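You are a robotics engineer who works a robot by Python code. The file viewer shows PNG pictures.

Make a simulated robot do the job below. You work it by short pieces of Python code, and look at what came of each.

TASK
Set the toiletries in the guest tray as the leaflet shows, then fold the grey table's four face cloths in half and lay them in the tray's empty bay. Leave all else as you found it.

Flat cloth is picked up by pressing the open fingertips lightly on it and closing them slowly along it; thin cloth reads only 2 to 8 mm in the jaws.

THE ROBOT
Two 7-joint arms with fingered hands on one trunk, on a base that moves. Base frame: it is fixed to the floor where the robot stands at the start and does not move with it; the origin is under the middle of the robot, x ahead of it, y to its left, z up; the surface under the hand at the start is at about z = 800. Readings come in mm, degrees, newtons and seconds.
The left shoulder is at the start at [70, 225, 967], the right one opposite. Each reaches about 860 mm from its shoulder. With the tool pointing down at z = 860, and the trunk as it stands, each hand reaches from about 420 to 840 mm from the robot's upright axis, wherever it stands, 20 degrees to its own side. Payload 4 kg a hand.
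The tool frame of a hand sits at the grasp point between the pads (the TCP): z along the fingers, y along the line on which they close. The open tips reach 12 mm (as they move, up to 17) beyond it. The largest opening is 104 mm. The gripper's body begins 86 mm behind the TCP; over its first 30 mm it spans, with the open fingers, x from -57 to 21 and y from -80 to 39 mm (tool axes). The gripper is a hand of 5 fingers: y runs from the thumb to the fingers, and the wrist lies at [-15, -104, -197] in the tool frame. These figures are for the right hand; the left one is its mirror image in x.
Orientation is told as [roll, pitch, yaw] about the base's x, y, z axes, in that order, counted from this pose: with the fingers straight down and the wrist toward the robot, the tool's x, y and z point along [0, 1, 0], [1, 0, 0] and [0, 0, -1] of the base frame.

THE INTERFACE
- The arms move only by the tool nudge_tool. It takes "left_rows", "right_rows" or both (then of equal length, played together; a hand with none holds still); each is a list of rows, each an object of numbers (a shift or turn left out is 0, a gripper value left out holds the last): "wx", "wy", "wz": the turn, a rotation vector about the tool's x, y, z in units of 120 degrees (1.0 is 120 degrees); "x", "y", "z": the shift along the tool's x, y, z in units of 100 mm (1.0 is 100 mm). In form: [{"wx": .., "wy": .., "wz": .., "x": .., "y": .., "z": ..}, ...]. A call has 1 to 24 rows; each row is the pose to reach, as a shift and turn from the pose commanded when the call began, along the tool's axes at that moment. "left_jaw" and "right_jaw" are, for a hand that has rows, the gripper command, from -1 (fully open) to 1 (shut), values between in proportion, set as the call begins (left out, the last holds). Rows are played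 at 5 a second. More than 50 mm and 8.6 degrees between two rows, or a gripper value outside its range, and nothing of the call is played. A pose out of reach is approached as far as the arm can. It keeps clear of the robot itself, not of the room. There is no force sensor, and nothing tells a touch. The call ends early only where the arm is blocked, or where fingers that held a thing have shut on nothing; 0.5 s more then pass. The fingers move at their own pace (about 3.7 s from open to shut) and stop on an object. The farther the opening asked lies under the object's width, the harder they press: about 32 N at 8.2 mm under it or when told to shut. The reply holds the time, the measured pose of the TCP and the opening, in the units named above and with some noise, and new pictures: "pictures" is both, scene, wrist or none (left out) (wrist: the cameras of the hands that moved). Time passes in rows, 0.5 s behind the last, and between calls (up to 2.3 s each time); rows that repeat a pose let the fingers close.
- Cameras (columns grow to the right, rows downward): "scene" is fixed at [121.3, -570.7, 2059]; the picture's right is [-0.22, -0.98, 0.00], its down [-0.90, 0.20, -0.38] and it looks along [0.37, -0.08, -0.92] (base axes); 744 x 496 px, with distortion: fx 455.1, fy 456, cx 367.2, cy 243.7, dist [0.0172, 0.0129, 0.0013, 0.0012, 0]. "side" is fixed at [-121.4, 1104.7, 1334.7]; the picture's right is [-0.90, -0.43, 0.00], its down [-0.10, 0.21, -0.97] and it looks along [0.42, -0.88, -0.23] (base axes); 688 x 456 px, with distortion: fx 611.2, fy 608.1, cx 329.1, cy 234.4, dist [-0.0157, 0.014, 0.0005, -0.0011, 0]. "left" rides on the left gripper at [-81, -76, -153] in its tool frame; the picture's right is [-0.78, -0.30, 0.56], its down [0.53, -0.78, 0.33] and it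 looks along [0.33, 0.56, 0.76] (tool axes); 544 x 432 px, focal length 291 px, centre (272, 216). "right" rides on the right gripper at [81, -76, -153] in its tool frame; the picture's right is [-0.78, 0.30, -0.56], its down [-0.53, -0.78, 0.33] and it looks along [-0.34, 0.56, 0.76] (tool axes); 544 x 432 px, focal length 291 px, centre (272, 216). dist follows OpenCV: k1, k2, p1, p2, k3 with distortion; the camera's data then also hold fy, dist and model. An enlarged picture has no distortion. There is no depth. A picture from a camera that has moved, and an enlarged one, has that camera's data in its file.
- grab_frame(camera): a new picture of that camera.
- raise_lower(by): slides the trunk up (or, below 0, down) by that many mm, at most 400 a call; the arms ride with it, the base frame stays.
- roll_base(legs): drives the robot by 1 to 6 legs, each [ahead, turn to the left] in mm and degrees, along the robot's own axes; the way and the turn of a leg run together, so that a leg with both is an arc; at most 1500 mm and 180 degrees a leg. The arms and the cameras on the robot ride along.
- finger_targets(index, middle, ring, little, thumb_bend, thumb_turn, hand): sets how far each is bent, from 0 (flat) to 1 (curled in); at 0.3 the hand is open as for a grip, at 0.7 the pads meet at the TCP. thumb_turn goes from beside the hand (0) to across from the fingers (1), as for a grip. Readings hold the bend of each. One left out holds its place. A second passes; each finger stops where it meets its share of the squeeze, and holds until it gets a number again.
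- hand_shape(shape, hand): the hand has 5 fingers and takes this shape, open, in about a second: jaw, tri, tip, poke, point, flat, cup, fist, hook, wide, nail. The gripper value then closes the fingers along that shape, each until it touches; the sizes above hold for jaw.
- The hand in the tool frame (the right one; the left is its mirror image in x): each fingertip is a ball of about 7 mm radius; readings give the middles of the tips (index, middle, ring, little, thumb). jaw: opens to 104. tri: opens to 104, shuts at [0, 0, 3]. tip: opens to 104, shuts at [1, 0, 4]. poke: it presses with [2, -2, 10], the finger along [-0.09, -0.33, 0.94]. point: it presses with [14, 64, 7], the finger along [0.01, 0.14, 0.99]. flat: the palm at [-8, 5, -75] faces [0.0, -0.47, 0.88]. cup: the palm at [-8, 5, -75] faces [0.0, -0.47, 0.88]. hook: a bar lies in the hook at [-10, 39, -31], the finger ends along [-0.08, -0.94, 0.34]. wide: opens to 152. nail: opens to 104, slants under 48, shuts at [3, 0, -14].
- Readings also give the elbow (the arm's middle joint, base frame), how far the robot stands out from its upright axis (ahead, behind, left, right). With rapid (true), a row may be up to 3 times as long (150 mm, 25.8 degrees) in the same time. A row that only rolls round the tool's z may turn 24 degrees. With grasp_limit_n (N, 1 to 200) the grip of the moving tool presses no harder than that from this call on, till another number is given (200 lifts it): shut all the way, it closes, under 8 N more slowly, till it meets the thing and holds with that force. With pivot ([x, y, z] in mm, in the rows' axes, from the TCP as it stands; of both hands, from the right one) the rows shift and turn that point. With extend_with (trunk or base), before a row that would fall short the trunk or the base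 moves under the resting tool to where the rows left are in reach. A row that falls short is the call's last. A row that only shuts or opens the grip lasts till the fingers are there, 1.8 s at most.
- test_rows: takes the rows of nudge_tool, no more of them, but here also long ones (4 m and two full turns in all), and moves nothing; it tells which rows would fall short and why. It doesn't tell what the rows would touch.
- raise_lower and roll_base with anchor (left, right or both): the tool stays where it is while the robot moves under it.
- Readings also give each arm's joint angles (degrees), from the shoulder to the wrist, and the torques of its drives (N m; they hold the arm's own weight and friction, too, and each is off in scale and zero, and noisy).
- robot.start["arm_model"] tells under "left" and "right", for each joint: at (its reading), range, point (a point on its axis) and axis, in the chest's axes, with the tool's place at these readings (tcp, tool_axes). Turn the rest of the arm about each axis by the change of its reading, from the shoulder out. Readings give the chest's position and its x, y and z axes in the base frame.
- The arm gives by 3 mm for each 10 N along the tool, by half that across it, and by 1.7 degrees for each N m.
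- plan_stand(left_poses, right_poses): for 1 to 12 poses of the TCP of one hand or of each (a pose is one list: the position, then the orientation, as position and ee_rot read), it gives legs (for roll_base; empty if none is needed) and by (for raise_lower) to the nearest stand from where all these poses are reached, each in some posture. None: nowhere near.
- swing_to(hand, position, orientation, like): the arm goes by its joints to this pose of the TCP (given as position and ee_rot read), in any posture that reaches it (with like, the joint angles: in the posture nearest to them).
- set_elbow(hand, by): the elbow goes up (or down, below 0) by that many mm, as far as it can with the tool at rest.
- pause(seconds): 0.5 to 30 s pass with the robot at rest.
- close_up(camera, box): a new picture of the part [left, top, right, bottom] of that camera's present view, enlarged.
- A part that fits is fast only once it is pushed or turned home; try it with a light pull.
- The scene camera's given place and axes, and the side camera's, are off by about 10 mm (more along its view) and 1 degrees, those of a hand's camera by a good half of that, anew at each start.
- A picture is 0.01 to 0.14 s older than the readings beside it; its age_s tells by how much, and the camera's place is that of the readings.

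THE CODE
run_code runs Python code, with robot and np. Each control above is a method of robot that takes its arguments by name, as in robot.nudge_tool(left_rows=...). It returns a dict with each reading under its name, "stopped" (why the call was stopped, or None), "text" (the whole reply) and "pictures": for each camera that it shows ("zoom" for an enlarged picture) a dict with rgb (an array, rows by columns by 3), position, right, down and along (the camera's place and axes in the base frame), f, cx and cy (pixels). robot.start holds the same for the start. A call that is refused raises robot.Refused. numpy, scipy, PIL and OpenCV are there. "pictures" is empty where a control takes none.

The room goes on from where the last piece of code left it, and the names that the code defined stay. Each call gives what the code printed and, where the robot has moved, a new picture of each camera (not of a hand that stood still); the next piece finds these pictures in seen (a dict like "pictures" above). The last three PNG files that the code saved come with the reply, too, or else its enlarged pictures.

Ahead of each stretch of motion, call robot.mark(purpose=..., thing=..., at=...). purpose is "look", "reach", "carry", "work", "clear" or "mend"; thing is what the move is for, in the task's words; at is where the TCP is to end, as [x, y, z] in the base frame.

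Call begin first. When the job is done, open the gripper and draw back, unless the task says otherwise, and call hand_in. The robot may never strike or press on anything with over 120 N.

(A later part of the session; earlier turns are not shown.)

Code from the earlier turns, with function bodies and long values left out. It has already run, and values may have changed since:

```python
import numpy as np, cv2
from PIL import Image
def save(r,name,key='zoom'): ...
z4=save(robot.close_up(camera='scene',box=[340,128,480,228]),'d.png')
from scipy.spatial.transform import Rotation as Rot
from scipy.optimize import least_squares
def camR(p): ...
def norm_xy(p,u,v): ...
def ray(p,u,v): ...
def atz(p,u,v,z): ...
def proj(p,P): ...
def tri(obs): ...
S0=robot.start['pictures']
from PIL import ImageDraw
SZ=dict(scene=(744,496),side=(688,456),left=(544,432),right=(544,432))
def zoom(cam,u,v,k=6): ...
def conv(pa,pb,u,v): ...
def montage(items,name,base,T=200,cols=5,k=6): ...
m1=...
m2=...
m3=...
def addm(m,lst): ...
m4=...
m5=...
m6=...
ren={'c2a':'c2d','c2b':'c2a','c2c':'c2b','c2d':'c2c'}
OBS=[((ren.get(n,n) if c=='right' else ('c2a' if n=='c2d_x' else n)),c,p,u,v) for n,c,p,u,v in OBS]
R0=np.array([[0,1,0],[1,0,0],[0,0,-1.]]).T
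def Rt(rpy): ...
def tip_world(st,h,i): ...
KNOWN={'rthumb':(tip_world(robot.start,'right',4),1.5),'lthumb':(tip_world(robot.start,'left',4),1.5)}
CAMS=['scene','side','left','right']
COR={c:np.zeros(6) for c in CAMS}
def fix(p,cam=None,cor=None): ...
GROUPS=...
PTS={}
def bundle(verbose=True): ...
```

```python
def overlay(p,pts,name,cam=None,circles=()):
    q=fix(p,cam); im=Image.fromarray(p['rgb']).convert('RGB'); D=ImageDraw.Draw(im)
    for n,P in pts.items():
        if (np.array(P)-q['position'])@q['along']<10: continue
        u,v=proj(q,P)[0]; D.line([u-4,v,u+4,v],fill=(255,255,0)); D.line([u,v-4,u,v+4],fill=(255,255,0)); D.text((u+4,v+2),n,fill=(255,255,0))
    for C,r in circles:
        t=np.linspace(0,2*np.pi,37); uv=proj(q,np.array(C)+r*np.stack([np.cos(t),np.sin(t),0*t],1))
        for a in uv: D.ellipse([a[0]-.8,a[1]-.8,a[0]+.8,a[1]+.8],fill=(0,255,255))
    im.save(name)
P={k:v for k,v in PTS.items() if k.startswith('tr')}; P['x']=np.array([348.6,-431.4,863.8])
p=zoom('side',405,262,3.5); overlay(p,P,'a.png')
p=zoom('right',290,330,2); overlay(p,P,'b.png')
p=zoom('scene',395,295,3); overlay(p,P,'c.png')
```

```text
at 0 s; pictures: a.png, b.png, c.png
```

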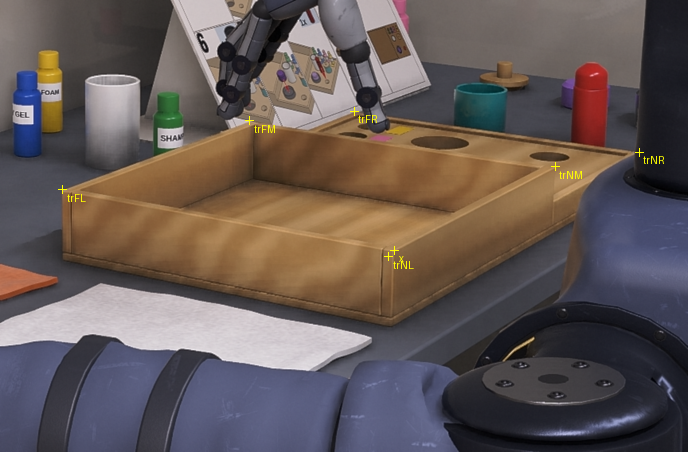

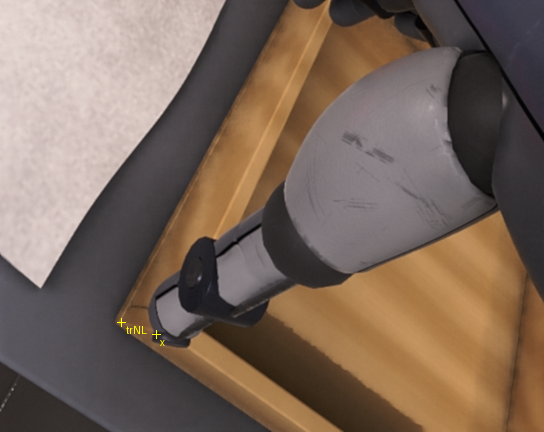

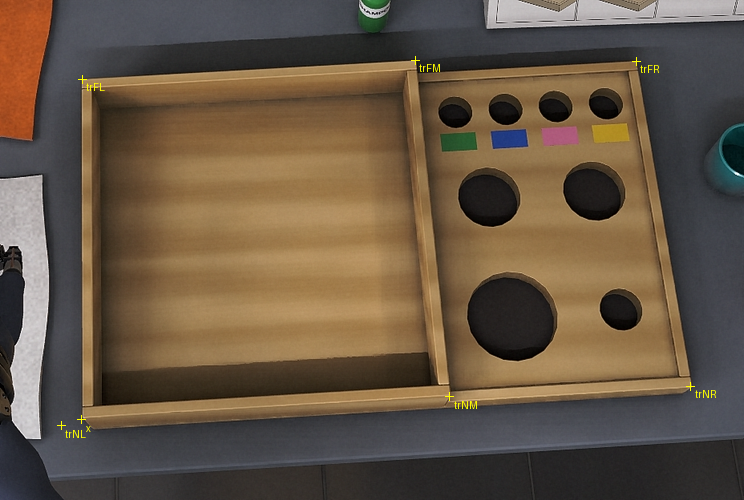

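```python
OBS=[(('trNLb' if (n=='trNL' and c=='right') else n),c,p,u,v) for n,c,p,u,v in OBS if not(n=='trNR' and c=='side')]
addm(m1,[(17,523,708,'trNLb')]); addm(m3,[(9,935,280,'trNLb')])
addm(m5,[(8,716,293)])
PTS.pop('trNL')
bundle()
def dia(p,u1,u2,v,z):
    q=fix(p); a=atz(q,u1,v,z); b=atz(q,u2,v,z); return round(float(np.linalg.norm(a-b)),1)
zh=PTS['h1'][2]
print('holes',dia(m4[15],64,131,699.5,zh),dia(m4[19],857,942,699,zh),dia(m6[0],69,192,126,zh),dia(m6[1],312,437,126,zh),dia(m6[2],539,720,126,zh))
def wid(p,u1,u2,v,P):
    q=fix(p); d=(P-q['position'])@q['along']; return round(float((u2-u1)*d/q['f']),1)
print('bottle',wid(m5[1],279,327,100,PTS['blueT']),'cap',wid(m5[1],285,321,70,PTS['blueT']),'caph',wid(m5[1],64,94,70,PTS['blueT']))
print('cup',wid(m5[4],854,949,76,PTS['cupT']),'teal',wid(m5[5],54,144,76,PTS['tealT']),'lid',wid(m5[7],461,546,0,PTS['lidT']),'knob',wid(m5[7],491,517,0,PTS['lidT']),wid(m5[7],282,308,0,PTS['lidT']))
print('soap',wid(m5[8],676,759,0,PTS['soapT']))
print('red',tri([(fix(m4[11]),306,493),(fix(m5[6]),305,279)]))
```

```text
cost 14.045603219220833
scene [4.11, -2.37, -4.57, 0.03, 0.14, -0.43] [4.04, 4.46, 5.75, 0.18, 0.14, 0.2]
side [-3.51, -8.03, 3.13, 0.33, 0.07, -0.1] [5.48, 3.12, 8.43, 0.09, 0.22, 0.09]
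left [-0.12, -3.38, -8.87, 0.22, -0.0, 0.5] [1.9, 1.79, 2.27, 0.21, 0.24, 0.2]
right [0.42, -2.1, 2.5, -0.21, 0.5, -0.0] [1.73, 1.94, 2.06, 0.22, 0.18, 0.2]
blueT [ 868.5 -819.2  885.7] [4.4 4.3 2.8] 2
c1a [982.1  66.5 804.6] [3.9 3.  3. ] 3
c1b [ 949.6 -181.1  803.7] [3.7 2.4 3. ] 3
c1c [ 699.3 -146.4  804. ] [2.3 1.8 3. ] 3
c1d [731.8 101.9 804.1] [2.5 2.5 3. ] 3
c2a [ 943.6 -246.   805.2] [3.7 2.4 3. ] 4
c2b [ 884.7 -488.5  804.2] [3.8 2.8 3. ] 2
c2c [ 640.3 -426.1  804.7] [2.4 2.3 3. ] 3
c2d [ 698.2 -184.2  803.9] [2.3 1.8 3. ] 3
c3a [694.3 103.7 803.7] [2.3 2.5 3. ] 3
c3b [ 640.3 -141.   804.5] [2.  1.7 3. ] 3
c3c [394.5 -84.  804.3] [1.5 1.8 3. ] 1
c3d [448.1 160.3 804.4] [1.8 2.5 3. ] 2
c4a [ 637.9 -183.1  804.4] [2.1 1.7 3. ] 2
c4b [ 601.4 -430.5  804. ] [2.3 2.2 3. ] 3
c4c [ 351.9 -390.4  804.7] [1.6 2.  3. ] 3
c4d [ 387.7 -144.   804.3] [1.5 1.7 3. ] 1
cupT [ 770.1 -818.8  887.1] [4.  4.2 2.9] 2
dishT [  278.9 -1237.8   830. ] [ 64.2 268.7 500. ] 1
greenT [ 693.9 -786.4  885.8] [3.6 4.  2.8] 2
h1 [ 566.6 -835.6  826.1] [3.3 4.3 3. ] 1
h2 [ 558.6 -884.1  826.1] [3.5 4.6 3. ] 1
h3 [ 550.5 -932.6  826.1] [3.6 4.8 3. ] 1
h4 [ 542.2 -981.   826.1] [3.8 5.1 3. ] 1
hcup [ 475.9 -843.8  826.1] [3.2 4.4 3. ] 1
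hdish [ 360.3 -832.8  826.1] [3.  4.4 3. ] 1
hred [ 344.5 -931.9  826.1] [3.3 4.9 3. ] 2
hteal [ 459.5 -943.   826.1] [3.4 4.9 3. ] 2
leafBL [ 656.8 -896.1  801.7] [3.9 4.7 3.6] 1
leafBR [  577.3 -1311.2   801.7] [5.  7.3 3.5] 2
leafTL [ 804.  -924.4 1064. ] [4.4 4.8 2.5] 2
leafTR [  724.8 -1337.8  1063.8] [5.5 7.4 2.5] 2
lidT [  499.6 -1355.8   828.6] [5.  7.6 3.4] 2
lthumb [552.1  39.4 990.3] [1.3 1.4 1.5] 2
pinkT [  652.4 -1410.    885.8] [5.5 7.8 2.8] 1
rthumb [ 346.1 -375.5  978.7] [1.4 1.4 1.5] 2
soapT [  390.5 -1293.1   826.1] [4.6 7.2 3.4] 2
tealT [  457.5 -1088.4   853.7] [3.9 5.8 3.1] 2
trFL [ 666.  -489.9  862.4] [2.6 2.5 2.7] 2
trFM [ 614.1 -805.2  862.3] [3.4 4.1 2.7] 1
trFR [  577.6 -1023.    830. ] [130.9 128.5 353.6] 1
trNL [ 351.2 -437.3  862.3] [1.8 2.3 2.7] 2
trNLb [ 351.  -437.7  800.6] [1.7 2.3 3. ] 3
trNM [ 297.6 -752.   862.4] [2.7 3.9 2.7] 2
trNR [ 261.7 -970.   830. ] [ 40.5 113.3 353.6] 1
yelT [ 896.3 -925.1  885.7] [4.9 4.9 2.8] 2
holes 32.6 38.9 58.3 59.2 82.9
bottle 29.3 cap 21.9 caph 18.3
cup 56.8 teal 56.7 lid 59.6 knob 18.2 18.2
soap 55.9
red (array([  339.9, -1083.4,   891.8]), [0.7, 0.7])
at 0 s; pictures: none, as the robot has not moved
```

```python
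sc=fix(S0['scene'],'scene'); sd=fix(S0['side'],'side')
def e(th): return np.array([np.cos(np.radians(th)),np.sin(np.radians(th)),0])
A1=atz(fix(m1[16]),296,700,800); A2=atz(fix(m6[8]),126,629,800); A3=atz(fix(m1[15]),95,697,800)
print(A1,A2,A3, np.degrees(np.arctan2(*(A3-A1)[[1,0]])), np.degrees(np.arctan2(*(A1-A2)[[1,0]]))-90)
TH=-9.2
RT=np.array([e(TH),e(TH+90),[0,0,1]])
def T(P): return RT@np.array(P,float)
def W(a,b,z): return RT.T@np.array([a,b,z],float)
print('corners',T(A1),T(A2),T(A3))
for n in sorted(PTS): print(n,T(PTS[n]))
print('wall right floor',T(atz(sc,582,366,0)),T(atz(sc,612,494,0)))
print('far edge',T(atz(fix(z4,'scene'),10,102,800)),T(atz(fix(z4,'scene'),500,78,800)))
print('leaf base',T(atz(fix(z4,'scene'),461,194,801)),T(atz(fix(z4,'scene'),488,463,801)))
print('wall corner top of tiles',T(tri([(sc,728,32),(sd,403,121)])[0]),tri([(sc,728,32),(sd,403,121)])[1])
print('tile line',T(tri([(sc,121,61),(sd,134,144)])[0]),tri([(sc,121,61),(sd,134,144)])[1],T(tri([(sc,367,50),(sd,279,131)])[0]))
p=zoom('scene',250,430,2.5); Image.fromarray(p['rgb']).save('a.png')
p=zoom('side',520,300,1.6); Image.fromarray(p['rgb']).save('b.png')
p=zoom('scene',640,200,2.5); Image.fromarray(p['rgb']).save('c.png')
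```

```text
[414.6 189.6 800. ] [  151.5 -1386.2   800. ] [1102.6   76.2  800. ] -9.363492096330425 -9.47532477171221
corners [378.9 253.5 800. ] [  371.2 -1344.2   800. ] [1076.3  251.5  800. ]
blueT [ 988.3 -669.8  885.7]
c1a [958.8 222.6 804.6]
c1b [966.3 -27.  803.7]
c1c [713.7 -32.7 804. ]
c1d [706.1 217.6 804.1]
c2a [970.8 -92.  805.2]
c2b [ 951.4 -340.8  804.2]
c2c [ 700.2 -318.3  804.7]
c2d [718.7 -70.2 803.9]
c3a [668.8 213.4 803.7]
c3b [654.6 -36.8 804.5]
c3c [402.8 -19.9 804.3]
c3d [416.8 229.9 804.4]
c4a [659.  -78.8 804.4]
c4b [ 662.5 -328.8  804. ]
c4c [ 409.8 -329.1  804.7]
c4d [405.7 -80.2 804.3]
cupT [ 891.1 -685.1  887.1]
dishT [  473.2 -1177.3   830. ]
greenT [ 810.7 -665.3  885.8]
h1 [ 692.9 -734.2  826.1]
h2 [ 692.7 -783.4  826.1]
h3 [ 692.6 -832.5  826.1]
h4 [ 692.1 -881.7  826.1]
hcup [ 604.7 -756.9  826.1]
hdish [ 488.8 -764.5  826.1]
hred [ 489.  -864.8  826.1]
hteal [ 604.4 -857.4  826.1]
leafBL [ 791.6 -779.6  801.7]
leafBR [  779.5 -1202.    801.7]
leafTL [ 941.4 -784.  1064. ]
leafTR [  929.3 -1204.8  1063.8]
lidT [  709.9 -1258.5   828.6]
lthumb [538.7 127.1 990.3]
pinkT [  869.5 -1287.5   885.8]
rthumb [ 401.7 -315.3  978.7]
soapT [  592.2 -1214.    826.1]
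tealT [  625.7 -1001.3   853.7]
trFL [ 735.8 -377.2  862.4]
trFM [ 734.9 -696.6  862.3]
trFR [ 733.7 -917.5  830. ]
trNL [ 416.6 -375.6  862.3]
trNLb [ 416.4 -375.9  800.6]
trNM [ 414.  -694.7  862.4]
trNR [ 413.4 -915.6  830. ]
yelT [1032.7 -769.9  885.7]
wall right floor [  422.2 -1491.9     0. ] [  -64.1 -1484.9     0. ]
far edge [1074.1 -498.9  800. ] [1071.3 -821.5  800. ]
leaf base [ 984.2 -785.6  801. ] [ 793.2 -780.4  801. ]
wall corner top of tiles [ 1073.2 -1490.3  1194.9] [1.2, 1.2]
tile line [1090.4    6.6 1196.8] [0.0, 0.0] [1083.7 -598.8 1198.5]
at 0 s; pictures: a.png, b.png, c.png
```

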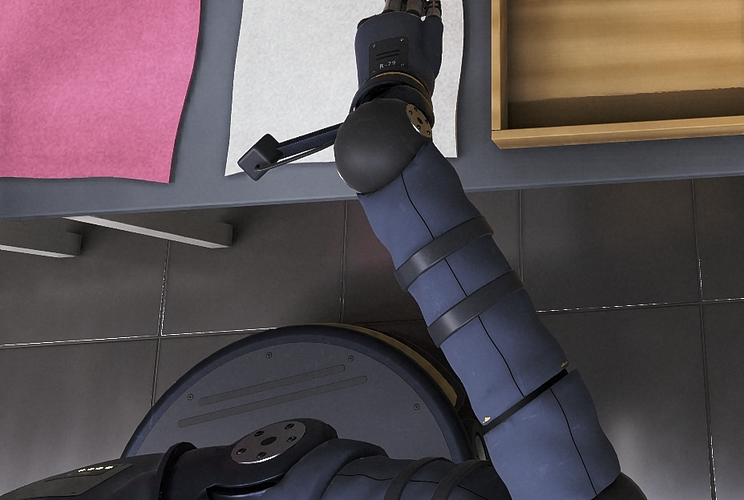

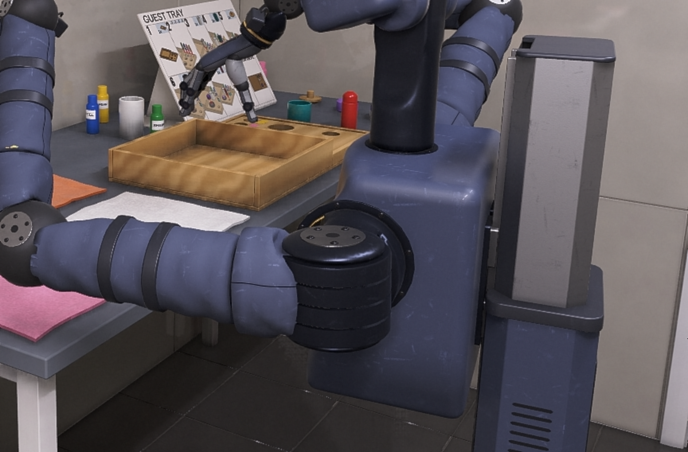

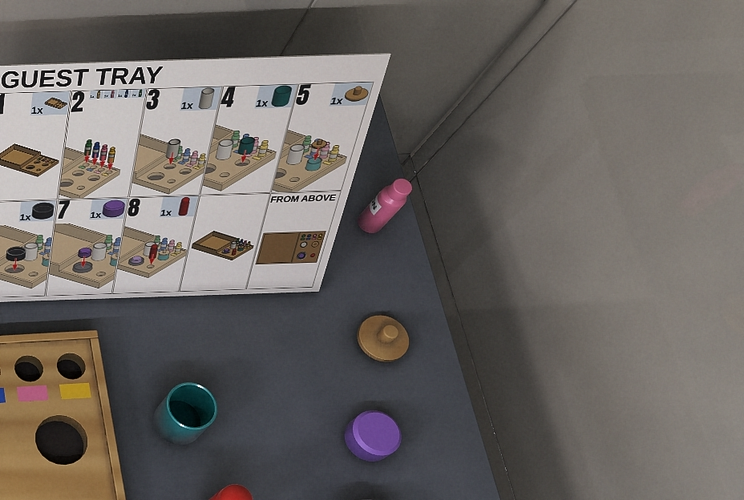

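```python
TH=-9.45
RT=np.array([e(TH),e(TH+90),[0,0,1]])
AM=robot.start['arm_model']
def fk(h,q):
    m=AM[h]; R=np.eye(3); t=np.zeros(3); pts=[]; axs=[]
    for i in range(7):
        p=np.array(m['point'][i]); a=np.array(m['axis'][i]); a=a/np.linalg.norm(a)
        pts.append(R@p+t); axs.append(R@a)
        th=np.radians(q[i]-m['at'][i]); K=np.array([[0,-a[2],a[1]],[a[2],0,-a[0]],[-a[1],a[0],0]])
        Ri=np.eye(3)+np.sin(th)*K+(1-np.cos(th))*K@K
        t=R@(p-Ri@p)+t; R=R@Ri
    return R@np.array(m['tcp'])+t, R@np.array(m['tool_axes']).T, np.array(pts), np.array(axs)
def ik(h,P,Rm,q0,it=60,wq=0.0):
    q=np.array(q0,float); lo,hi=np.array(AM[h]['range']).T
    for k in range(it):
        p,R,pts,axs=fk(h,q)
        er=np.r_[P-p,200*Rot.from_matrix(Rm@R.T).as_rotvec()]
        if np.linalg.norm(er)<0.3: break
        J=np.vstack([np.cross(axs,p-pts).T,200*axs.T])
        n=np.linalg.norm(er); er=er*min(1,80/n)
        w=np.ones(7)
        for _ in range(2):
            Jw=J*w; dq=w*(Jw.T@np.linalg.solve(Jw@Jw.T+100*np.eye(6),er))
            bad=((q+np.degrees(dq)>hi-1)&(dq>0))|((q+np.degrees(dq)<lo+1)&(dq<0)); 
            if not bad.any(): break
            w[bad]=0
        q=np.clip(q+np.degrees(dq),lo+1,hi-1)
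    return q,n if k else 0,pts
def Rz(d): return Rot.from_euler('z',d,degrees=True).as_matrix()
def RTool(psi,tilt=0,pitch=0):
    # orientation in table axes: yaw psi, tilt about tool y (top of hand leans to tool -x for tilt>0), pitch (fingers forward >0)
    return Rz(psi)@R0@Rot.from_euler('y',tilt,degrees=True).as_matrix()@Rot.from_euler('x',-pitch,degrees=True).as_matrix()
print(RTool(0,15),RTool(0,0,15))
def chest(st): return np.array([st[0],st[1],st[3]]),Rz(st[2])
def reach(h,st,P,R,q0):
    c,Rc=chest(st); q,n,pts=ik(h,Rc.T@(np.array(P)-c),Rc.T@R,q0,it=150)
    p,Rr,pts,_=fk(h,q); err=np.linalg.norm(Rc@p+c-P)
    return q,err,pts@Rc.T+c
qR=np.array(robot.start['right_joint angles']); qL=np.array(robot.start['left_joint angles'])
poses=dict(green=((811,-665,852),RTool(0)),h1=((693,-734,858),RTool(0)),blue=((988,-670,852),RTool(-10)),h2=((693,-783,858),RTool(0)),yel=((1033,-770,852),RTool(-65,15)),h4=((692,-882,858),RTool(-10,15)),pink=((870,-1287,852),RTool(-15)),h3=((693,-832,858),RTool(0)),cup=((891,-685,865),RTool(10)),hcup=((605,-757,871),RTool(0)),
 teal=((626,-1001,842),RTool(0)),hteal=((604,-857,850),RTool(0)),lid=((710,-1258,820),RTool(-20)),dish=((473,-1177,820),RTool(-40)),hdish=((489,-764,840),RTool(0)),red=((510,-1014,860),RTool(-20)),hred=((489,-865,865),RTool(0)))
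for st in [(250,-620,10,1100),(220,-640,25,1100),(260,-560,0,1100),(60,-800,0,1100)]:
    print(st); q=qR
    for n,(P,R) in poses.items():
        q1,err,pts=reach('right',st,P,R,q)
        print('  ',n,round(err),np.round(q1),'elbow',np.round(pts[3]),'wrist',np.round(pts[5]))
        if err<2:q=q1
print('trunk',[T(atz(sd,*conv(zoom('side',520,300,1.6),S0['side'],u,v),z)) for u,v,z in [(310,388,790)]])
p=zoom('side',520,300,1.6); q=fix(p)
for u,v in [(310,388),(455,416),(345,165),(465,185),(480,450),(510,60)]:
    o,d=ray(q,u,v); print((u,v),[o+d*(y-o[1])/d[1] for y in (140,80)])
```

```text
[[ 0.   1.   0. ]
 [ 1.   0.   0.3]
 [ 0.3  0.  -1. ]] [[ 0.   1.   0.3]
 [ 1.   0.   0. ]
 [ 0.   0.3 -1. ]]
(250, -620, 10, 1100)
   green 6 [-65. 146.  50. 115.  57. -59. 104.] elbow [ 645. -953. 1208.] wrist [ 706. -691. 1052.]
   h1 0 [-48. 145.  31. 142.  47. -60. 126.] elbow [ 602. -971. 1272.] wrist [ 588. -749. 1055.]
   blue 74 [-62. 145.  42.  93.  65. -37.  94.] elbow [ 637. -962. 1217.] wrist [ 822. -761. 1070.]
   h2 6 [-42. 135.  22. 142.  45. -55. 116.] elbow [  568. -1022.  1268.] wrist [ 600. -796. 1057.]
   yel 70 [-63. 145.  39.  85.  72. -52. 135.] elbow [ 639. -963. 1211.] wrist [ 854. -793. 1066.]
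   h4 0 [ 13. 108. -37. 142.  39. -42. 100.] elbow [  409. -1142.  1193.] wrist [ 578. -928. 1045.]
   pink 0 [-62. 129. -31.  46.  46.  36. 119.] elbow [  586. -1056.  1178.] wrist [  765. -1274.  1049.]
   h3 8 [-31. 125.   9. 142.  43. -50. 105.] elbow [  519. -1073.  1255.] wrist [ 603. -849. 1057.]
   cup 1 [-65. 146.  48.  99.  66. -44.  79.] elbow [ 645. -954. 1207.] wrist [ 790. -720. 1063.]
   hcup 62 [-65. 134.  61. 135.  75. -81.  99.] elbow [  617. -1011.  1194.] wrist [ 618. -718. 1092.]
   teal 0 [-43.  41.  55. 140.  56. -79.  15.] elbow [  243. -1080.   917.] wrist [  521. -1016.  1039.]
   hteal 54 [  -0.   32.   21.  140.   45. -114.   24.] elbow [  406. -1005.   824.] wrist [ 594. -915. 1054.]
   lid 0 [-33.  56.  55.  89.  60. -67.   1.] elbow [  325. -1123.   952.] wrist [  607. -1236.  1017.]
   dish 0 [-51.  15.  80. 131.  53. -78.  12.] elbow [ 136. -973.  901.] wrist [  383. -1121.  1017.]
   hdish 132 [-57. -15.  37. 131.  98. -58. -66.] elbow [  87. -802.  912.] wrist [ 344. -951.  821.]
   red 34 [ -20.   15.   81.  142.   60. -114.   -3.] elbow [ 273. -950.  804.] wrist [  419. -1062.  1054.]
   hred 82 [ -21.    7.   74.  142.   81. -114.  -12.] elbow [ 257. -907.  795.] wrist [  430. -1046.  1013.]
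(220, -640, 25, 1100)
   green 0 [-48. 144.  24. 119.  57. -50. 117.] elbow [ 652. -893. 1269.] wrist [ 706. -680. 1049.]
   h1 27 [-39. 132.  19. 136.  60. -58. 112.] elbow [ 621. -969. 1263.] wrist [ 639. -731. 1064.]
   blue 3 [-65. 146.  35.  78.  78. -46.  87.] elbow [ 689. -863. 1204.] wrist [ 879. -671. 1050.]
   h2 34 [-24. 123.   2. 135.  61. -51.  97.] elbow [  578. -1027.  1255.] wrist [ 658. -794. 1066.]
   yel 32 [-59. 144.  21.  78.  84. -52. 135.] elbow [ 676. -885. 1225.] wrist [ 893. -742. 1055.]
   h4 27 [ 15. 128. -58. 133.  32. -13. 114.] elbow [  459. -1077.  1284.] wrist [ 622. -963. 1045.]
   pink 0 [-48. 116. -52.  47.  54.  39. 113.] elbow [  603. -1043.  1179.] wrist [  765. -1274.  1049.]
   h3 15 [ 41. 103. -57. 142.  50. -63.  81.] elbow [  490. -1122.  1150.] wrist [ 618. -853. 1059.]
   cup 0 [-48. 140.  21. 104.  66. -35.  89.] elbow [ 651. -916. 1256.] wrist [ 791. -718. 1062.]
   hcup 61 [-44. 122.  35. 139.  76. -74. 100.] elbow [  621. -1004.  1220.] wrist [ 624. -722. 1088.]
   teal 0 [ 39. 139. -91. 140.  13. -17.  96.] elbow [  342. -1088.  1283.] wrist [  521. -1016.  1039.]
   hteal 54 [  1. 136. -52. 140.  20. -11. 119.] elbow [  488. -1029.  1326.] wrist [ 596. -937. 1050.]
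   lid 0 [ 26. 122. -92.  88.  24.   9. 106.] elbow [  437. -1106.  1243.] wrist [  607. -1236.  1017.]
   dish 8 [  30.  143. -122.  129.  -42.  -28.  171.] elbow [  346. -1064.  1314.] wrist [  392. -1112.  1011.]
   hdish 109 [  74.  139. -146.  141.   48.   13.   24.] elbow [  259. -1118.  1153.] wrist [ 405. -984.  914.]
   red 60 [  15.  143. -113.  128.   67.   37.   50.] elbow [  402. -1040.  1341.] wrist [  419. -1125.  1043.]
   hred 89 [  40.  143. -127.  137.   46.   35.   38.] elbow [  311. -1078.  1288.] wrist [  386. -1063.   987.]
(260, -560, 0, 1100)
   green 29 [-65. 142.  51. 117.  54. -49.  95.] elbow [ 578. -978. 1202.] wrist [ 694. -728. 1058.]
   h1 0 [-48. 145.  30. 138.  44. -53. 117.] elbow [ 546. -966. 1273.] wrist [ 588. -749. 1055.]
   blue 95 [-65. 145.  47.  94.  62. -34.  89.] elbow [ 588. -963. 1206.] wrist [ 795. -775. 1069.]
   h2 0 [-42. 136.  22. 139.  41. -48. 110.] elbow [  506. -1009.  1268.] wrist [ 588. -798. 1055.]
   yel 106 [-65. 141.  45.  89.  65. -46. 131.] elbow [ 577. -980. 1200.] wrist [ 811. -822. 1069.]
   h4 0 [-13. 113. -12. 133.  44. -30.  94.] elbow [  377. -1090.  1218.] wrist [ 578. -928. 1045.]
   pink 165 [-61. 113.  34.  36. -58.  24. 166.] elbow [  458. -1085.  1151.] wrist [  688. -1292.  1120.]
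   h3 0 [-38. 119.  18. 138.  44. -48.  90.] elbow [  448. -1069.  1221.] wrist [ 588. -847. 1055.]
   cup 53 [-65. 136.  51. 106.  61. -34.  71.] elbow [  562. -1001.  1194.] wrist [ 746. -785. 1068.]
   hcup 46 [-49. 132.  39. 138.  70. -57.  89.] elbow [  513. -1021.  1242.] wrist [ 599. -766. 1086.]
   teal 0 [ 36. 114. -64. 130.  60. -27.  44.] elbow [  267. -1094.  1200.] wrist [  521. -1016.  1039.]
   hteal 52 [ 50.  91. -60. 130.  75. -57.  41.] elbow [  345. -1115.  1100.] wrist [ 593. -934. 1052.]
   lid 0 [ 28.  94. -49.  74. 100. -34.  -1.] elbow [  337. -1115.  1114.] wrist [  606. -1236.  1017.]
   dish 0 [-25. 138. -74. 121. 120.  39.  30.] elbow [  432. -1021.  1307.] wrist [  383. -1121.  1017.]
   hdish 102 [-38. 146.  -7. 134.  26.   2. 123.] elbow [ 514. -971. 1302.] wrist [ 584. -883. 1013.]
   red 31 [ -7. 145. -68. 133.  95.  25.  33.] elbow [ 371. -990. 1356.] wrist [  424. -1057.  1057.]
   hred 79 [  8. 132. -64. 133.  25.  20.  84.] elbow [  309. -1042.  1307.] wrist [  456. -1037.  1033.]
(60, -800, 0, 1100)
   green 260 [-65. 142.  55. 106.  48. -26.  98.] elbow [  379. -1216.  1204.] wrist [ 546. -979. 1091.]
   h1 157 [-65. 141.  56. 113.  52. -34.  97.] elbow [  378. -1218.  1203.] wrist [ 512. -965. 1083.]
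   blue 362 [-65. 142.  54.  95.  47. -22. 102.] elbow [  380. -1214.  1204.] wrist [  592. -1011.  1101.]
   h2 115 [-65. 144.  54. 109.  55. -36.  94.] elbow [  386. -1204.  1207.] wrist [ 527. -959. 1078.]
   yel 333 [-65. 145.  51.  88.  61. -32. 137.] elbow [  387. -1203.  1206.] wrist [  619. -1025.  1101.]
   h4 57 [-65. 141.  49. 107.  54. -34. 106.] elbow [  377. -1220.  1201.] wrist [ 542. -999. 1057.]
   pink 111 [-56. 146.   4.  67. 163.  -6.  -6.] elbow [  369. -1208.  1237.] wrist [  628. -1268.  1077.]
   h3 84 [-65. 145.  52. 107.  57. -38.  91.] elbow [  387. -1203.  1207.] wrist [ 538. -966. 1073.]
   cup 293 [-65. 140.  55. 100.  47. -19.  87.] elbow [  374. -1224.  1201.] wrist [  570. -1007.  1097.]
   hcup 98 [-65. 144.  58. 119.  55. -44. 100.] elbow [  387. -1203.  1208.] wrist [ 475. -931. 1088.]
   teal 0 [-59. 143.  37. 111.  55. -41.  92.] elbow [  371. -1213.  1226.] wrist [  521. -1016.  1039.]
   hteal 49 [-65. 143.  53. 118.  53. -48.  98.] elbow [  383. -1210.  1205.] wrist [ 483. -953. 1062.]
   lid 0 [-63. 134.  25.  76.  85. -26.  60.] elbow [  348. -1256.  1189.] wrist [  606. -1236.  1017.]
   dish 0 [-37. 118.   7. 135.  42. -65. 121.] elbow [  240. -1316.  1212.] wrist [  383. -1121.  1017.]
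   hdish 96 [-65. 141.  56. 135.  48. -50. 111.] elbow [  377. -1219.  1203.] wrist [ 398. -940. 1068.]
   red 0 [-50. 142.  34. 135.  53. -64. 123.] elbow [  344. -1221.  1258.] wrist [ 407. -992. 1057.]
   hred 23 [-65. 145.  58. 135.  53. -65. 110.] elbow [  387. -1203.  1208.] wrist [ 390. -923. 1072.]
trunk [array([ 97.7, 126.7, 790. ])]
(310, 388) [array([110.4, 140. , 807.7]), array([124.5,  80. , 774.4])]
(455, 416) [array([-41.8, 140. , 811.8]), array([-37.1,  80. , 778.8])]
(345, 165) [array([  85.5,  140. , 1066.5]), array([  98.1,   80. , 1049.3])]
(465, 185) [array([ -32.2,  140. , 1060.5]), array([ -27.,   80., 1043.])]
(480, 450) [array([-68.8, 140. , 779.7]), array([-65.8,  80. , 744.7])]
(510, 60) [array([ -62.3,  140. , 1186.8]), array([ -59. ,   80. , 1177.1])]
at 0 s; pictures: 127_zoom.png, 128_zoom.png
```

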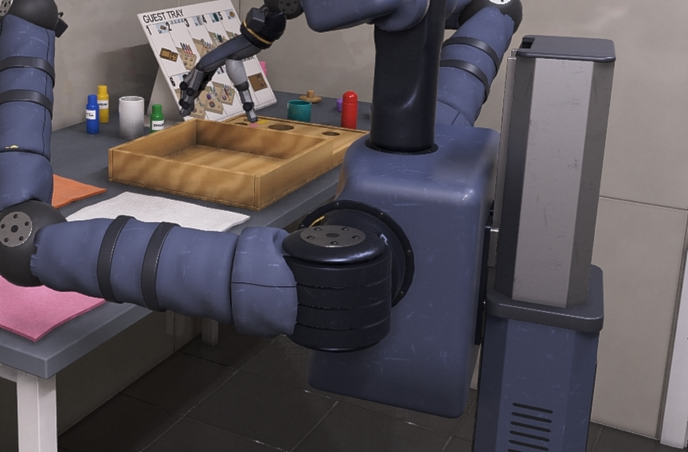

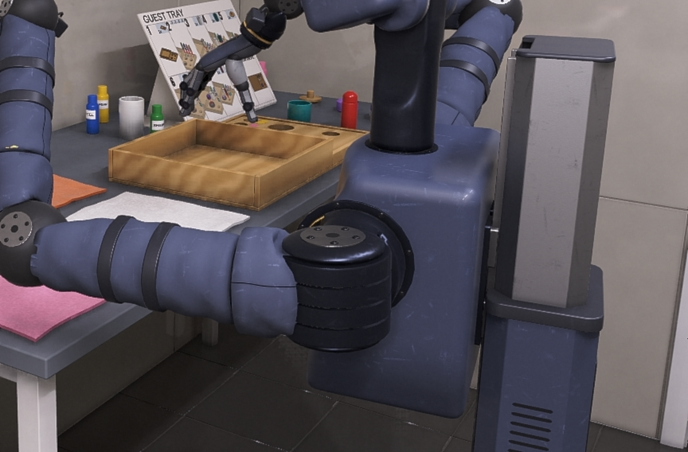

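```python
def swivel(h,pts):
    S,E,Wr=pts[1],pts[3],pts[5]; n=(Wr-S)/np.linalg.norm(Wr-S)
    dn=np.array([0,0,-1.]); dn=dn-n*(dn@n); dn/=np.linalg.norm(dn); out=np.cross(n,dn)*(1 if h=='left' else -1)
    v=E-S; return np.degrees(np.arctan2(v@out,v@dn))   # 0 elbow down, 90 out, 180 up
def iks(h,P,Rm,sw,q0):
    lo,hi=np.array(AM[h]['range']).T
    def f(q):
        p,R,pts,_=fk(h,q); d=(swivel(h,pts)-sw+180)%360-180
        return np.r_[P-p,200*Rot.from_matrix(Rm@R.T).as_rotvec(),0.1*d]
    s=least_squares(f,np.clip(q0,lo+2,hi-2),bounds=(lo+1,hi-1),max_nfev=40)
    p,R,pts,_=fk(h,s.x); return s.x,np.linalg.norm(s.fun[:6]),pts
QN={'right':np.array([60,45,-30,90,60,-60,30.]),'left':np.array([60,45,-30,90,60,-60,30.])}
def reach(h,st,P,R,sw=90,q0=None):
    c,Rc=chest(st); best=None
    for qq in ([q0] if q0 is not None else [])+[QN[h],[90,20,-60,90,0,-60,60],[90,30,-80,90,100,-40,-30]]:
        r=iks(h,Rc.T@(np.array(P)-c),Rc.T@R,sw,np.array(qq,float))
        if best is None or r[1]<best[1]: best=r
        if r[1]<0.5: break
    return best[0],best[1],best[2]@Rc.T+c,swivel(h,best[2])
print(swivel('right',fk('right',qR)[2]),swivel('left',fk('left',qL)[2]))
import time; t0=time.time()
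for st,names in [((250,-620,10,1100),list(poses)[:10]),((250,-540,0,1200),list(poses)[:10]),((30,-750,0,1100),list(poses)[10:])]:
    print(st); q=None
    for n in names:
        P,R=poses[n]
        q1,err,pts,sw=reach('right',st,P,R,90,q)
        print('  ',n,round(err),np.round(q1),'elbow',np.round(pts[3]),'wrist',np.round(pts[5]),round(sw))
        if err<2:q=q1
print(time.time()-t0)
```

```text
109.64587416461758 45.29335023565534
(250, -620, 10, 1100)
   green 0 [ 84.  41. -92. 114.  46. -83.  87.] elbow [ 649. -984. 1072.] wrist [ 706. -680. 1049.] 90
   h1 0 [ 82.  57. -93. 142.  43. -91.  95.] elbow [  594. -1059.  1073.] wrist [ 588. -749. 1055.] 90
   blue 0 [ 85.  26. -91.  68.  52. -70.  70.] elbow [ 680. -901. 1074.] wrist [ 882. -667. 1049.] 90
   h2 3 [ 78.  69. -89. 143.  43. -85.  87.] elbow [  541. -1103.  1073.] wrist [ 593. -797. 1056.] 90
   yel 0 [ 84.  24. -90.  54.  47. -84. 115.] elbow [ 682. -888. 1068.] wrist [ 929. -703. 1039.] 90
   h4 0 [ 114.  102. -126.  142.   47.  -59.   76.] elbow [  370. -1158.  1067.] wrist [ 578. -928. 1045.] 90
   pink 0 [ 66.  79. -69.  46.  95. -49. -12.] elbow [  491. -1131.  1074.] wrist [  765. -1274.  1049.] 90
   h3 5 [ 64.  81. -74. 143.  45. -77.  77.] elbow [  479. -1136.  1074.] wrist [ 595. -848. 1056.] 90
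   cup 0 [ 86.  43. -91.  98.  54. -68.  63.] elbow [ 645. -992. 1080.] wrist [ 791. -718. 1062.] 90
   hcup 60 [  83.   54.  -87.  143.   61. -100.   96.] elbow [  608. -1044.  1077.] wrist [ 580. -735. 1082.] 88
(250, -540, 0, 1200)
   green 0 [ 73.  38. -96. 105.  35. -68.  80.] elbow [ 579. -954. 1119.] wrist [ 706. -680. 1049.] 90
   h1 0 [ 64.  59. -93. 130.  26. -73.  83.] elbow [  489. -1037.  1118.] wrist [ 588. -749. 1055.] 90
   blue 0 [ 76.  16. -93.  53.  50. -55.  62.] elbow [ 633. -837. 1122.] wrist [ 882. -667. 1049.] 90
   h2 0 [ 54.  68. -81. 130.  27. -66.  75.] elbow [  438. -1063.  1118.] wrist [ 588. -798. 1055.] 90
   yel 0 [ 75.   6. -91.  25.  46. -63. 104.] elbow [ 639. -782. 1117.] wrist [ 929. -703. 1039.] 90
   h4 0 [-14.  77. -10. 123.  42. -44.  62.] elbow [  320. -1085.  1119.] wrist [ 578. -928. 1045.] 91
   pink 39 [ 67.  50. -65.   7. 105. -39. -42.] elbow [  533. -1005.  1121.] wrist [  734. -1230.  1046.] 80
   h3 0 [ 35.  74. -61. 128.  31. -60.  65.] elbow [  390. -1078.  1118.] wrist [ 588. -847. 1055.] 90
   cup 0 [ 75.  36. -92.  87.  48. -53.  55.] elbow [ 588. -944. 1128.] wrist [ 791. -718. 1062.] 90
   hcup 16 [ 51.  69. -85. 143.  22. -75.  82.] elbow [  427. -1066.  1117.] wrist [ 520. -774. 1064.] 90
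(30, -750, 0, 1100)
   teal 0 [ 81.  55. -89. 103.  53. -62.  57.] elbow [  302. -1234.  1068.] wrist [  521. -1016.  1039.] 90
   hteal 0 [ 84.  37. -92. 106.  48. -75.  76.] elbow [  375. -1156.  1072.] wrist [ 499. -872. 1047.] 90
   lid 0 [ 77.  55. -83.  59.  67. -50.  31.] elbow [  299. -1236.  1057.] wrist [  607. -1236.  1017.] 90
   dish 0 [ 17.  82. -30. 125.  40. -79.  85.] elbow [  132. -1301.  1054.] wrist [  383. -1121.  1017.] 90
   hdish 0 [ 84.  23. -96. 121.  44. -91.  99.] elbow [  409. -1087.  1065.] wrist [ 384. -779. 1037.] 90
   red 0 [ 81.  65. -89. 129.  46. -85.  88.] elbow [  258. -1264.  1076.] wrist [ 407. -992. 1057.] 90
   hred 0 [ 85.  44. -93. 131.  46. -86.  90.] elbow [  351. -1188.  1079.] wrist [ 384. -880. 1062.] 90
3.2703781127929688
at 0 s; pictures: none, as the robot has not moved
```

```python
from scipy.spatial.transform import Slerp
LAST=dict(robot.start); CMD={}
def read(n=4):
    rs=[robot.grab_frame(camera='side') for _ in range(n)]
    return rs
_r=read(3)
print([ (r.get('right_position'),r.get('clock')) for r in _r], _r[0].keys())
def pose(h,r=None):
    r=r or LAST
    return RT@np.array(r[h+'_position'],float), RT@Rt(r[h+'_ee_rot'])
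def ypr(R):
    return Rot.from_matrix(R@R0.T).as_euler('xyz',degrees=True)
def stand(r=None):
    r=r or LAST; c=T(r['chest position']); ax=RT@np.array(r['chest axes'][0]); return np.array([c[0],c[1],np.degrees(np.arctan2(ax[1],ax[0])),c[2]])
def status(r=None,hs=('right',)):
    r=r or LAST
    print('t',r['clock'],'stopped:',r['stopped'],'stand',stand(r))
    for h in hs:
        P,R=pose(h,r); print(' ',h,P,'rpy',ypr(R),'w',r[h+'_width'],'q',np.round(r[h+'_joint angles']),'elbow',np.round(T(r[h+'_elbow'])))
def dense(P0,R0_,wps,rad=40):
    # wps: list of (P,R[,corner radius]); returns dense samples with rounded corners
    Ps=[np.array(P0,float)]+[np.array(w[0],float) for w in wps]; Rs=[R0_]
    for w in wps: Rs.append(w[1] if w[1] is not None else Rs[-1])
    rads=[0]+[(w[2] if len(w)>2 else rad) for w in wps]
    n=len(Ps); L=[max(np.linalg.norm(Ps[i+1]-Ps[i]),1e-6) for i in range(n-1)]
    U=[];X=[]
    def lin(u):
        i=min(int(u),n-2); return Ps[i]+(u-i)*(Ps[i+1]-Ps[i])
    cut=[(0,0)]+[(min(rads[i]/L[i-1],.5 if i>1 else .9),min(rads[i]/L[i],.5 if i<n-2 else .9)) for i in range(1,n-1)]+[(0,0)]
    for i in range(n-1):
        for u in np.linspace(i+cut[i][1],i+1-cut[i+1][0],30): U.append(u);X.append(lin(u))
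        if i<n-2:
            a,b=i+1-cut[i+1][0],i+1+cut[i+1][1]
            for t in np.linspace(0,1,30):
                U.append((1-t)**2*a+2*t*(1-t)*(i+1)+t*t*b); X.append((1-t)**2*lin(a)+2*t*(1-t)*Ps[i+1]+t*t*lin(b))
    U=np.clip(U,0,n-1); return np.array(U),np.array(X),Slerp(np.arange(n),Rot.from_matrix(np.array(Rs)))
def path(P0,R0_,wps,v=38,w=7,acc=14,v0=None,v1=None,n=None,rad=40):
    U,X,sl=dense(P0,R0_,wps,rad); Rr=sl(U)
    ds=np.maximum(np.linalg.norm(np.diff(X,axis=0),axis=1),np.degrees((Rr[1:]*Rr[:-1].inv()).magnitude())*v/w)+1e-9
    s=np.r_[0,np.cumsum(ds)]; ss=np.linspace(0,s[-1],400)
    v0=min(v,6) if v0 is None else v0; v1=min(v,4) if v1 is None else v1
    vel=np.minimum(v,np.minimum(np.sqrt(v0**2+2*acc*ss),np.sqrt(v1**2+2*acc*(s[-1]-ss))))
    t=np.r_[0,np.cumsum(np.diff(ss)/(0.5*(vel[1:]+vel[:-1])))]
    N=n or max(1,int(np.ceil(t[-1]))); sq=np.interp(np.linspace(0,t[-1],N+1)[1:],t,ss)
    return [(np.array([np.interp(a,s,X[:,k]) for k in range(3)]),sl(min(np.interp(a,s,U),U.max())).as_matrix()) for a in sq]
def torows(P0,R0_,ps):
    out=[]
    for P,R in ps:
        d=R0_.T@(P-P0)/100; wv=np.degrees(Rot.from_matrix(R0_.T@R).as_rotvec())/120
        out.append(dict(x=float(d[0]),y=float(d[1]),z=float(d[2]),wx=float(wv[0]),wy=float(wv[1]),wz=float(wv[2])))
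    return out
def test(h,wps,**k):
    P,R=pose(h); ps=path(P,R,wps,**k)
    if len(ps)>24: ps=path(P,R,wps,n=24)
    r=robot.test_rows(**{h+'_rows':torows(P,R,ps)}); print(h,len(ps),r['text'][:900]); return r
def rel(st,P,R,now=None):
    # the pose that, at the present stand, has the same place to the chest as (P,R) has at stand st
    c,Rc=chest(st); c0,Rc0=chest(stand() if now is None else now); M=Rc0@Rc.T
    return c0+M@(np.array(P,float)-c),M@R
status(hs=('left','right'))
ST1=(245,-620,10,1180)
r=test('right',[rel(ST1,(780,-680,1050),RTool(0)),rel(ST1,(811,-665,852),RTool(0)),rel(ST1,(988,-670,852),RTool(-10)),rel(ST1,(1033,-770,852),RTool(-65,15))])
print(r.keys())
```

```text
[(None, None), (None, None), (None, None)] dict_keys(['stopped', 'text', 'taken', 'pictures'])
t 0.0 stopped: None stand [  0.1  -0.1   9.5 967. ]
  left [595.7 139.6 992.5] rpy [0.1 0.  9.4] w 103.7 q [  87.    5.  -40.   79.   36. -115.   42.] elbow [355. 302. 964.]
  right [ 461.3 -304.5  981.2] rpy [0.1 0.  9.4] w 103.7 q [ 24. 127.  -4. 120. 116. -58.  26.] elbow [  87. -481. 1155.]
right 24 right hand would fall short: row 11, 12, 13, 14, 15, 16, 17, 18, 19, 20, 21, 22, 23, 24 (row 11: joint 1, 2 at its end (1 is at the shoulder); short by 23.0 mm and 0.0 degrees; another posture of the arm reaches the last pose; with extend_with the robot looks for a place from which the rows are in reach)
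right fingertips at the last pose, as now bent (base frame): [[771.0, -339.0, 638.0], [756.0, -345.0, 632.0], [739.0, -349.0, 632.0], [720.0, -352.0, 646.0], [735.0, -228.0, 637.0]]
dict_keys(['stopped', 'text', 'right hand would fall short', 'right fingertips at the last pose, as now bent (base frame)', 'pictures'])
at 0 s; pictures: scene, side
```

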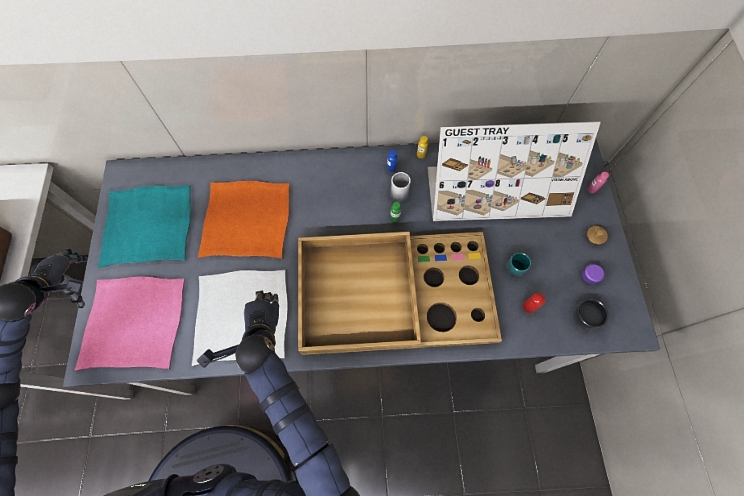

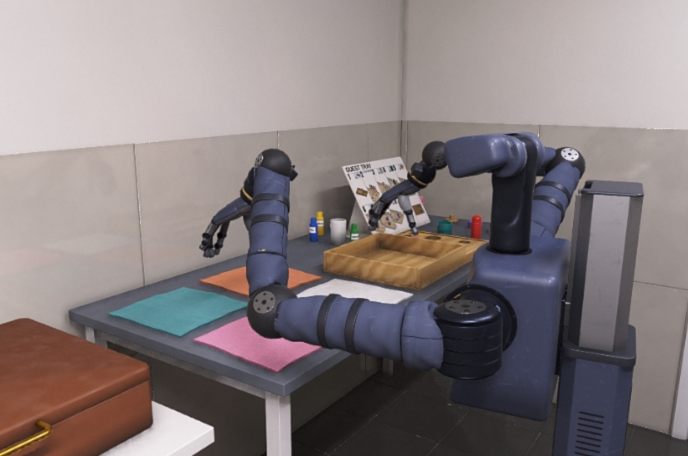

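```python
def mark(purpose,thing,P): robot.mark(purpose=purpose,thing=thing,at=[float(round(x,1)) for x in W(*P)])
def upd(r):
    global LAST
    LAST=r; return r
def jaw(w): return float(np.clip(1-w/52,-1,1))
def move(right=None,left=None,rw=None,lw=None,lim=None,pics=None,base=None,hold=0,**k):
    wp={'right':right,'left':left}; hs=[h for h in wp if wp[h] is not None]
    st={h:(base[h] if base and h in base else pose(h)) for h in hs}
    ps={h:path(*st[h],wp[h],**k) for h in hs}; N=max(len(p) for p in ps.values())
    if len(hs)>1:
        kk={a:b for a,b in k.items() if a!='n'}; ps={h:path(*st[h],wp[h],n=N,**kk) for h in hs}
    for h in hs: ps[h]=ps[h]+[ps[h][-1]]*hold
    N+=hold; i=0; nc=int(np.ceil(N/24)); per=int(np.ceil(N/nc))
    while i<N:
        a={h+'_rows':torows(*st[h],ps[h][i:i+per]) for h in hs}
        if i==0:
            if rw is not None: a['right_jaw']=jaw(rw)
            if lw is not None: a['left_jaw']=jaw(lw)
            if lim is not None: a['grasp_limit_n']=lim
        if pics and i+per>=N: a['pictures']=pics
        r=upd(robot.nudge_tool(**a))
        for h in hs: st[h]=ps[h][min(i+per,N)-1]; CMD[h]=st[h]
        i+=per
        if r['stopped']: print('STOPPED',r['stopped']); print(r['text'][:400]); break
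    return r
def swing(h,P,R,like=None):
    a=dict(hand=h,position=[float(x) for x in W(*P)],orientation=[float(x) for x in Rot.from_matrix(RT.T@R@R0.T).as_euler('xyz',degrees=True)])
    if like is not None: a['like']=[float(x) for x in like]
    return upd(robot.swing_to(**a))
mark('reach','green shampoo bottle',(811,-665,852))
upd(robot.raise_lower(by=213)); status(hs=('left','right'))
pre=((790,-672,1010),RTool(0))
q1,err,pts,sw=reach('right',ST1,*pre,70); print(q1,err,pts[3])
PL,RL=rel(ST1,(660,-230,1110),RTool(0))
test('left',[(PL,RL)])
```

```text
t 3.2 stopped: None stand [   0.5   -0.2    9.5 1179.6]
  left [ 595.9  139.6 1204.8] rpy [0.1 0.  9.4] w 103.7 q [  87.    5.  -40.   79.   36. -115.   42.] elbow [ 355.  302. 1176.]
  right [ 461.2 -304.3 1193.3] rpy [0.1 0.1 9.5] w 103.7 q [ 24. 127.  -4. 120. 116. -58.  26.] elbow [  86. -481. 1368.]
[  71.7   39.2  -63.2  118.3   46.3 -102.5   73.9] 5.675350108296302e-13 [ 639.2 -976.6 1105. ]
left 11 every row is in reach
left fingertips at the last pose, as now bent (base frame): [[532.0, 296.0, 1107.0], [536.0, 312.0, 1106.0], [540.0, 329.0, 1110.0], [540.0, 344.0, 1129.0], [418.0, 322.0, 1108.0]]
at 3 s; pictures: scene, right, left, side
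```

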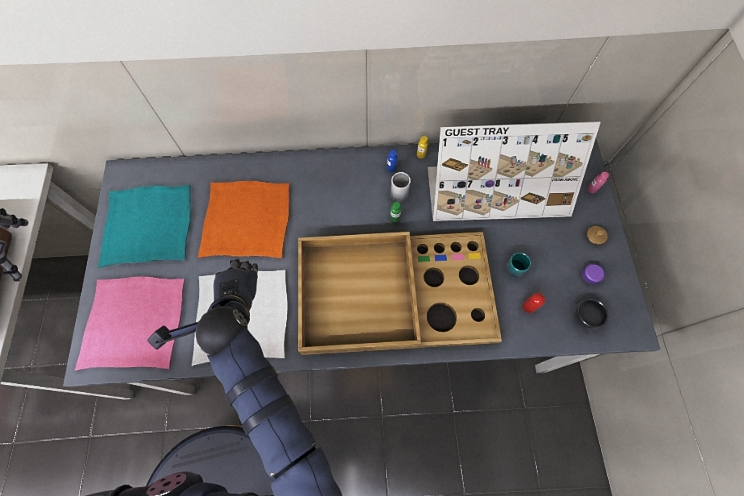

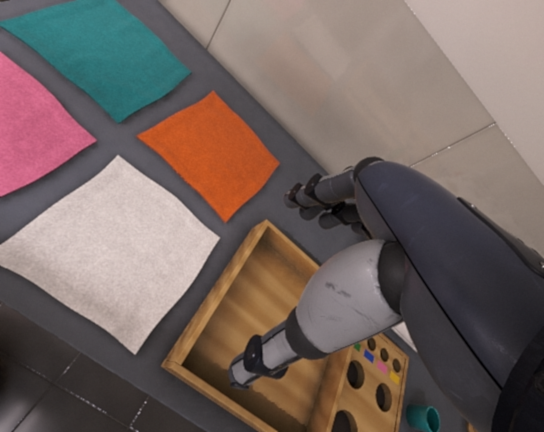

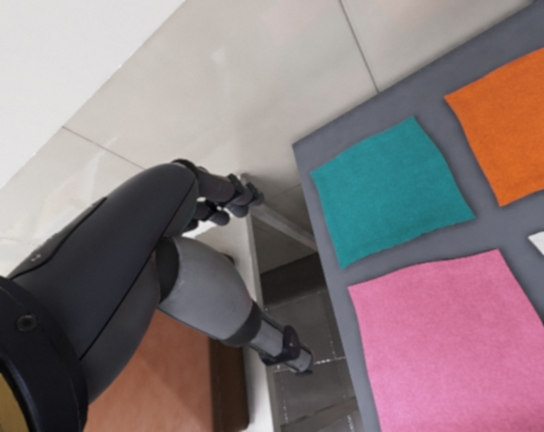

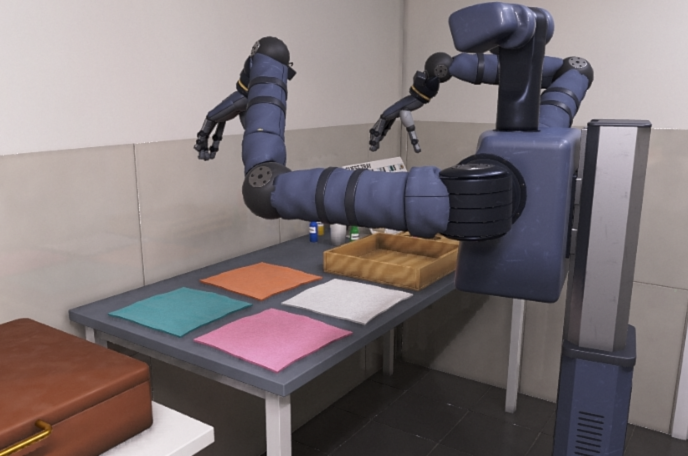

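```python
def mont2(items,name,T_=200,cols=5,k=6):
    # items: (name, cam[, P]); tiles centred on predicted projection
    base={}
    lst=[]
    for it in items:
        n,cam=it[:2]; P=it[2] if len(it)>2 else PTS[n]
        if cam not in base:
            base[cam]=robot.grab_frame(camera=cam)['pictures'][cam]; base[cam]['cam']=cam
        u,v=proj(fix(base[cam]),P)[0]; lst.append((n,cam,u,v))
    return montage(lst,name,base,T=T_,cols=cols,k=k)
m7=mont2([(n,'right') for n in ['c1a','c1b','c1c','c1d','c2a','c2b','c2c','c2d','c3b','c4a','c4b','c4c','c4d','trFL','trNL','h2','h3','h4','hteal','tealT']],'a.png')
m8=mont2([(n,'left') for n in ['c1a','c1b','c1c','c1d','c2a','c2d','c3a','c3b','c4a']]+[(n,'side') for n in ['c1c','c2b','c2d','c3b','c3c','c4a','c4d']]+[('rthumb2','side',tip_world(LAST,'right',4)),('lthumb2','scene',tip_world(LAST,'left',4)),('c4c','scene'),('c4d','scene')],'b.png')
```

```text
at 3 s; pictures: a.png, b.png
```

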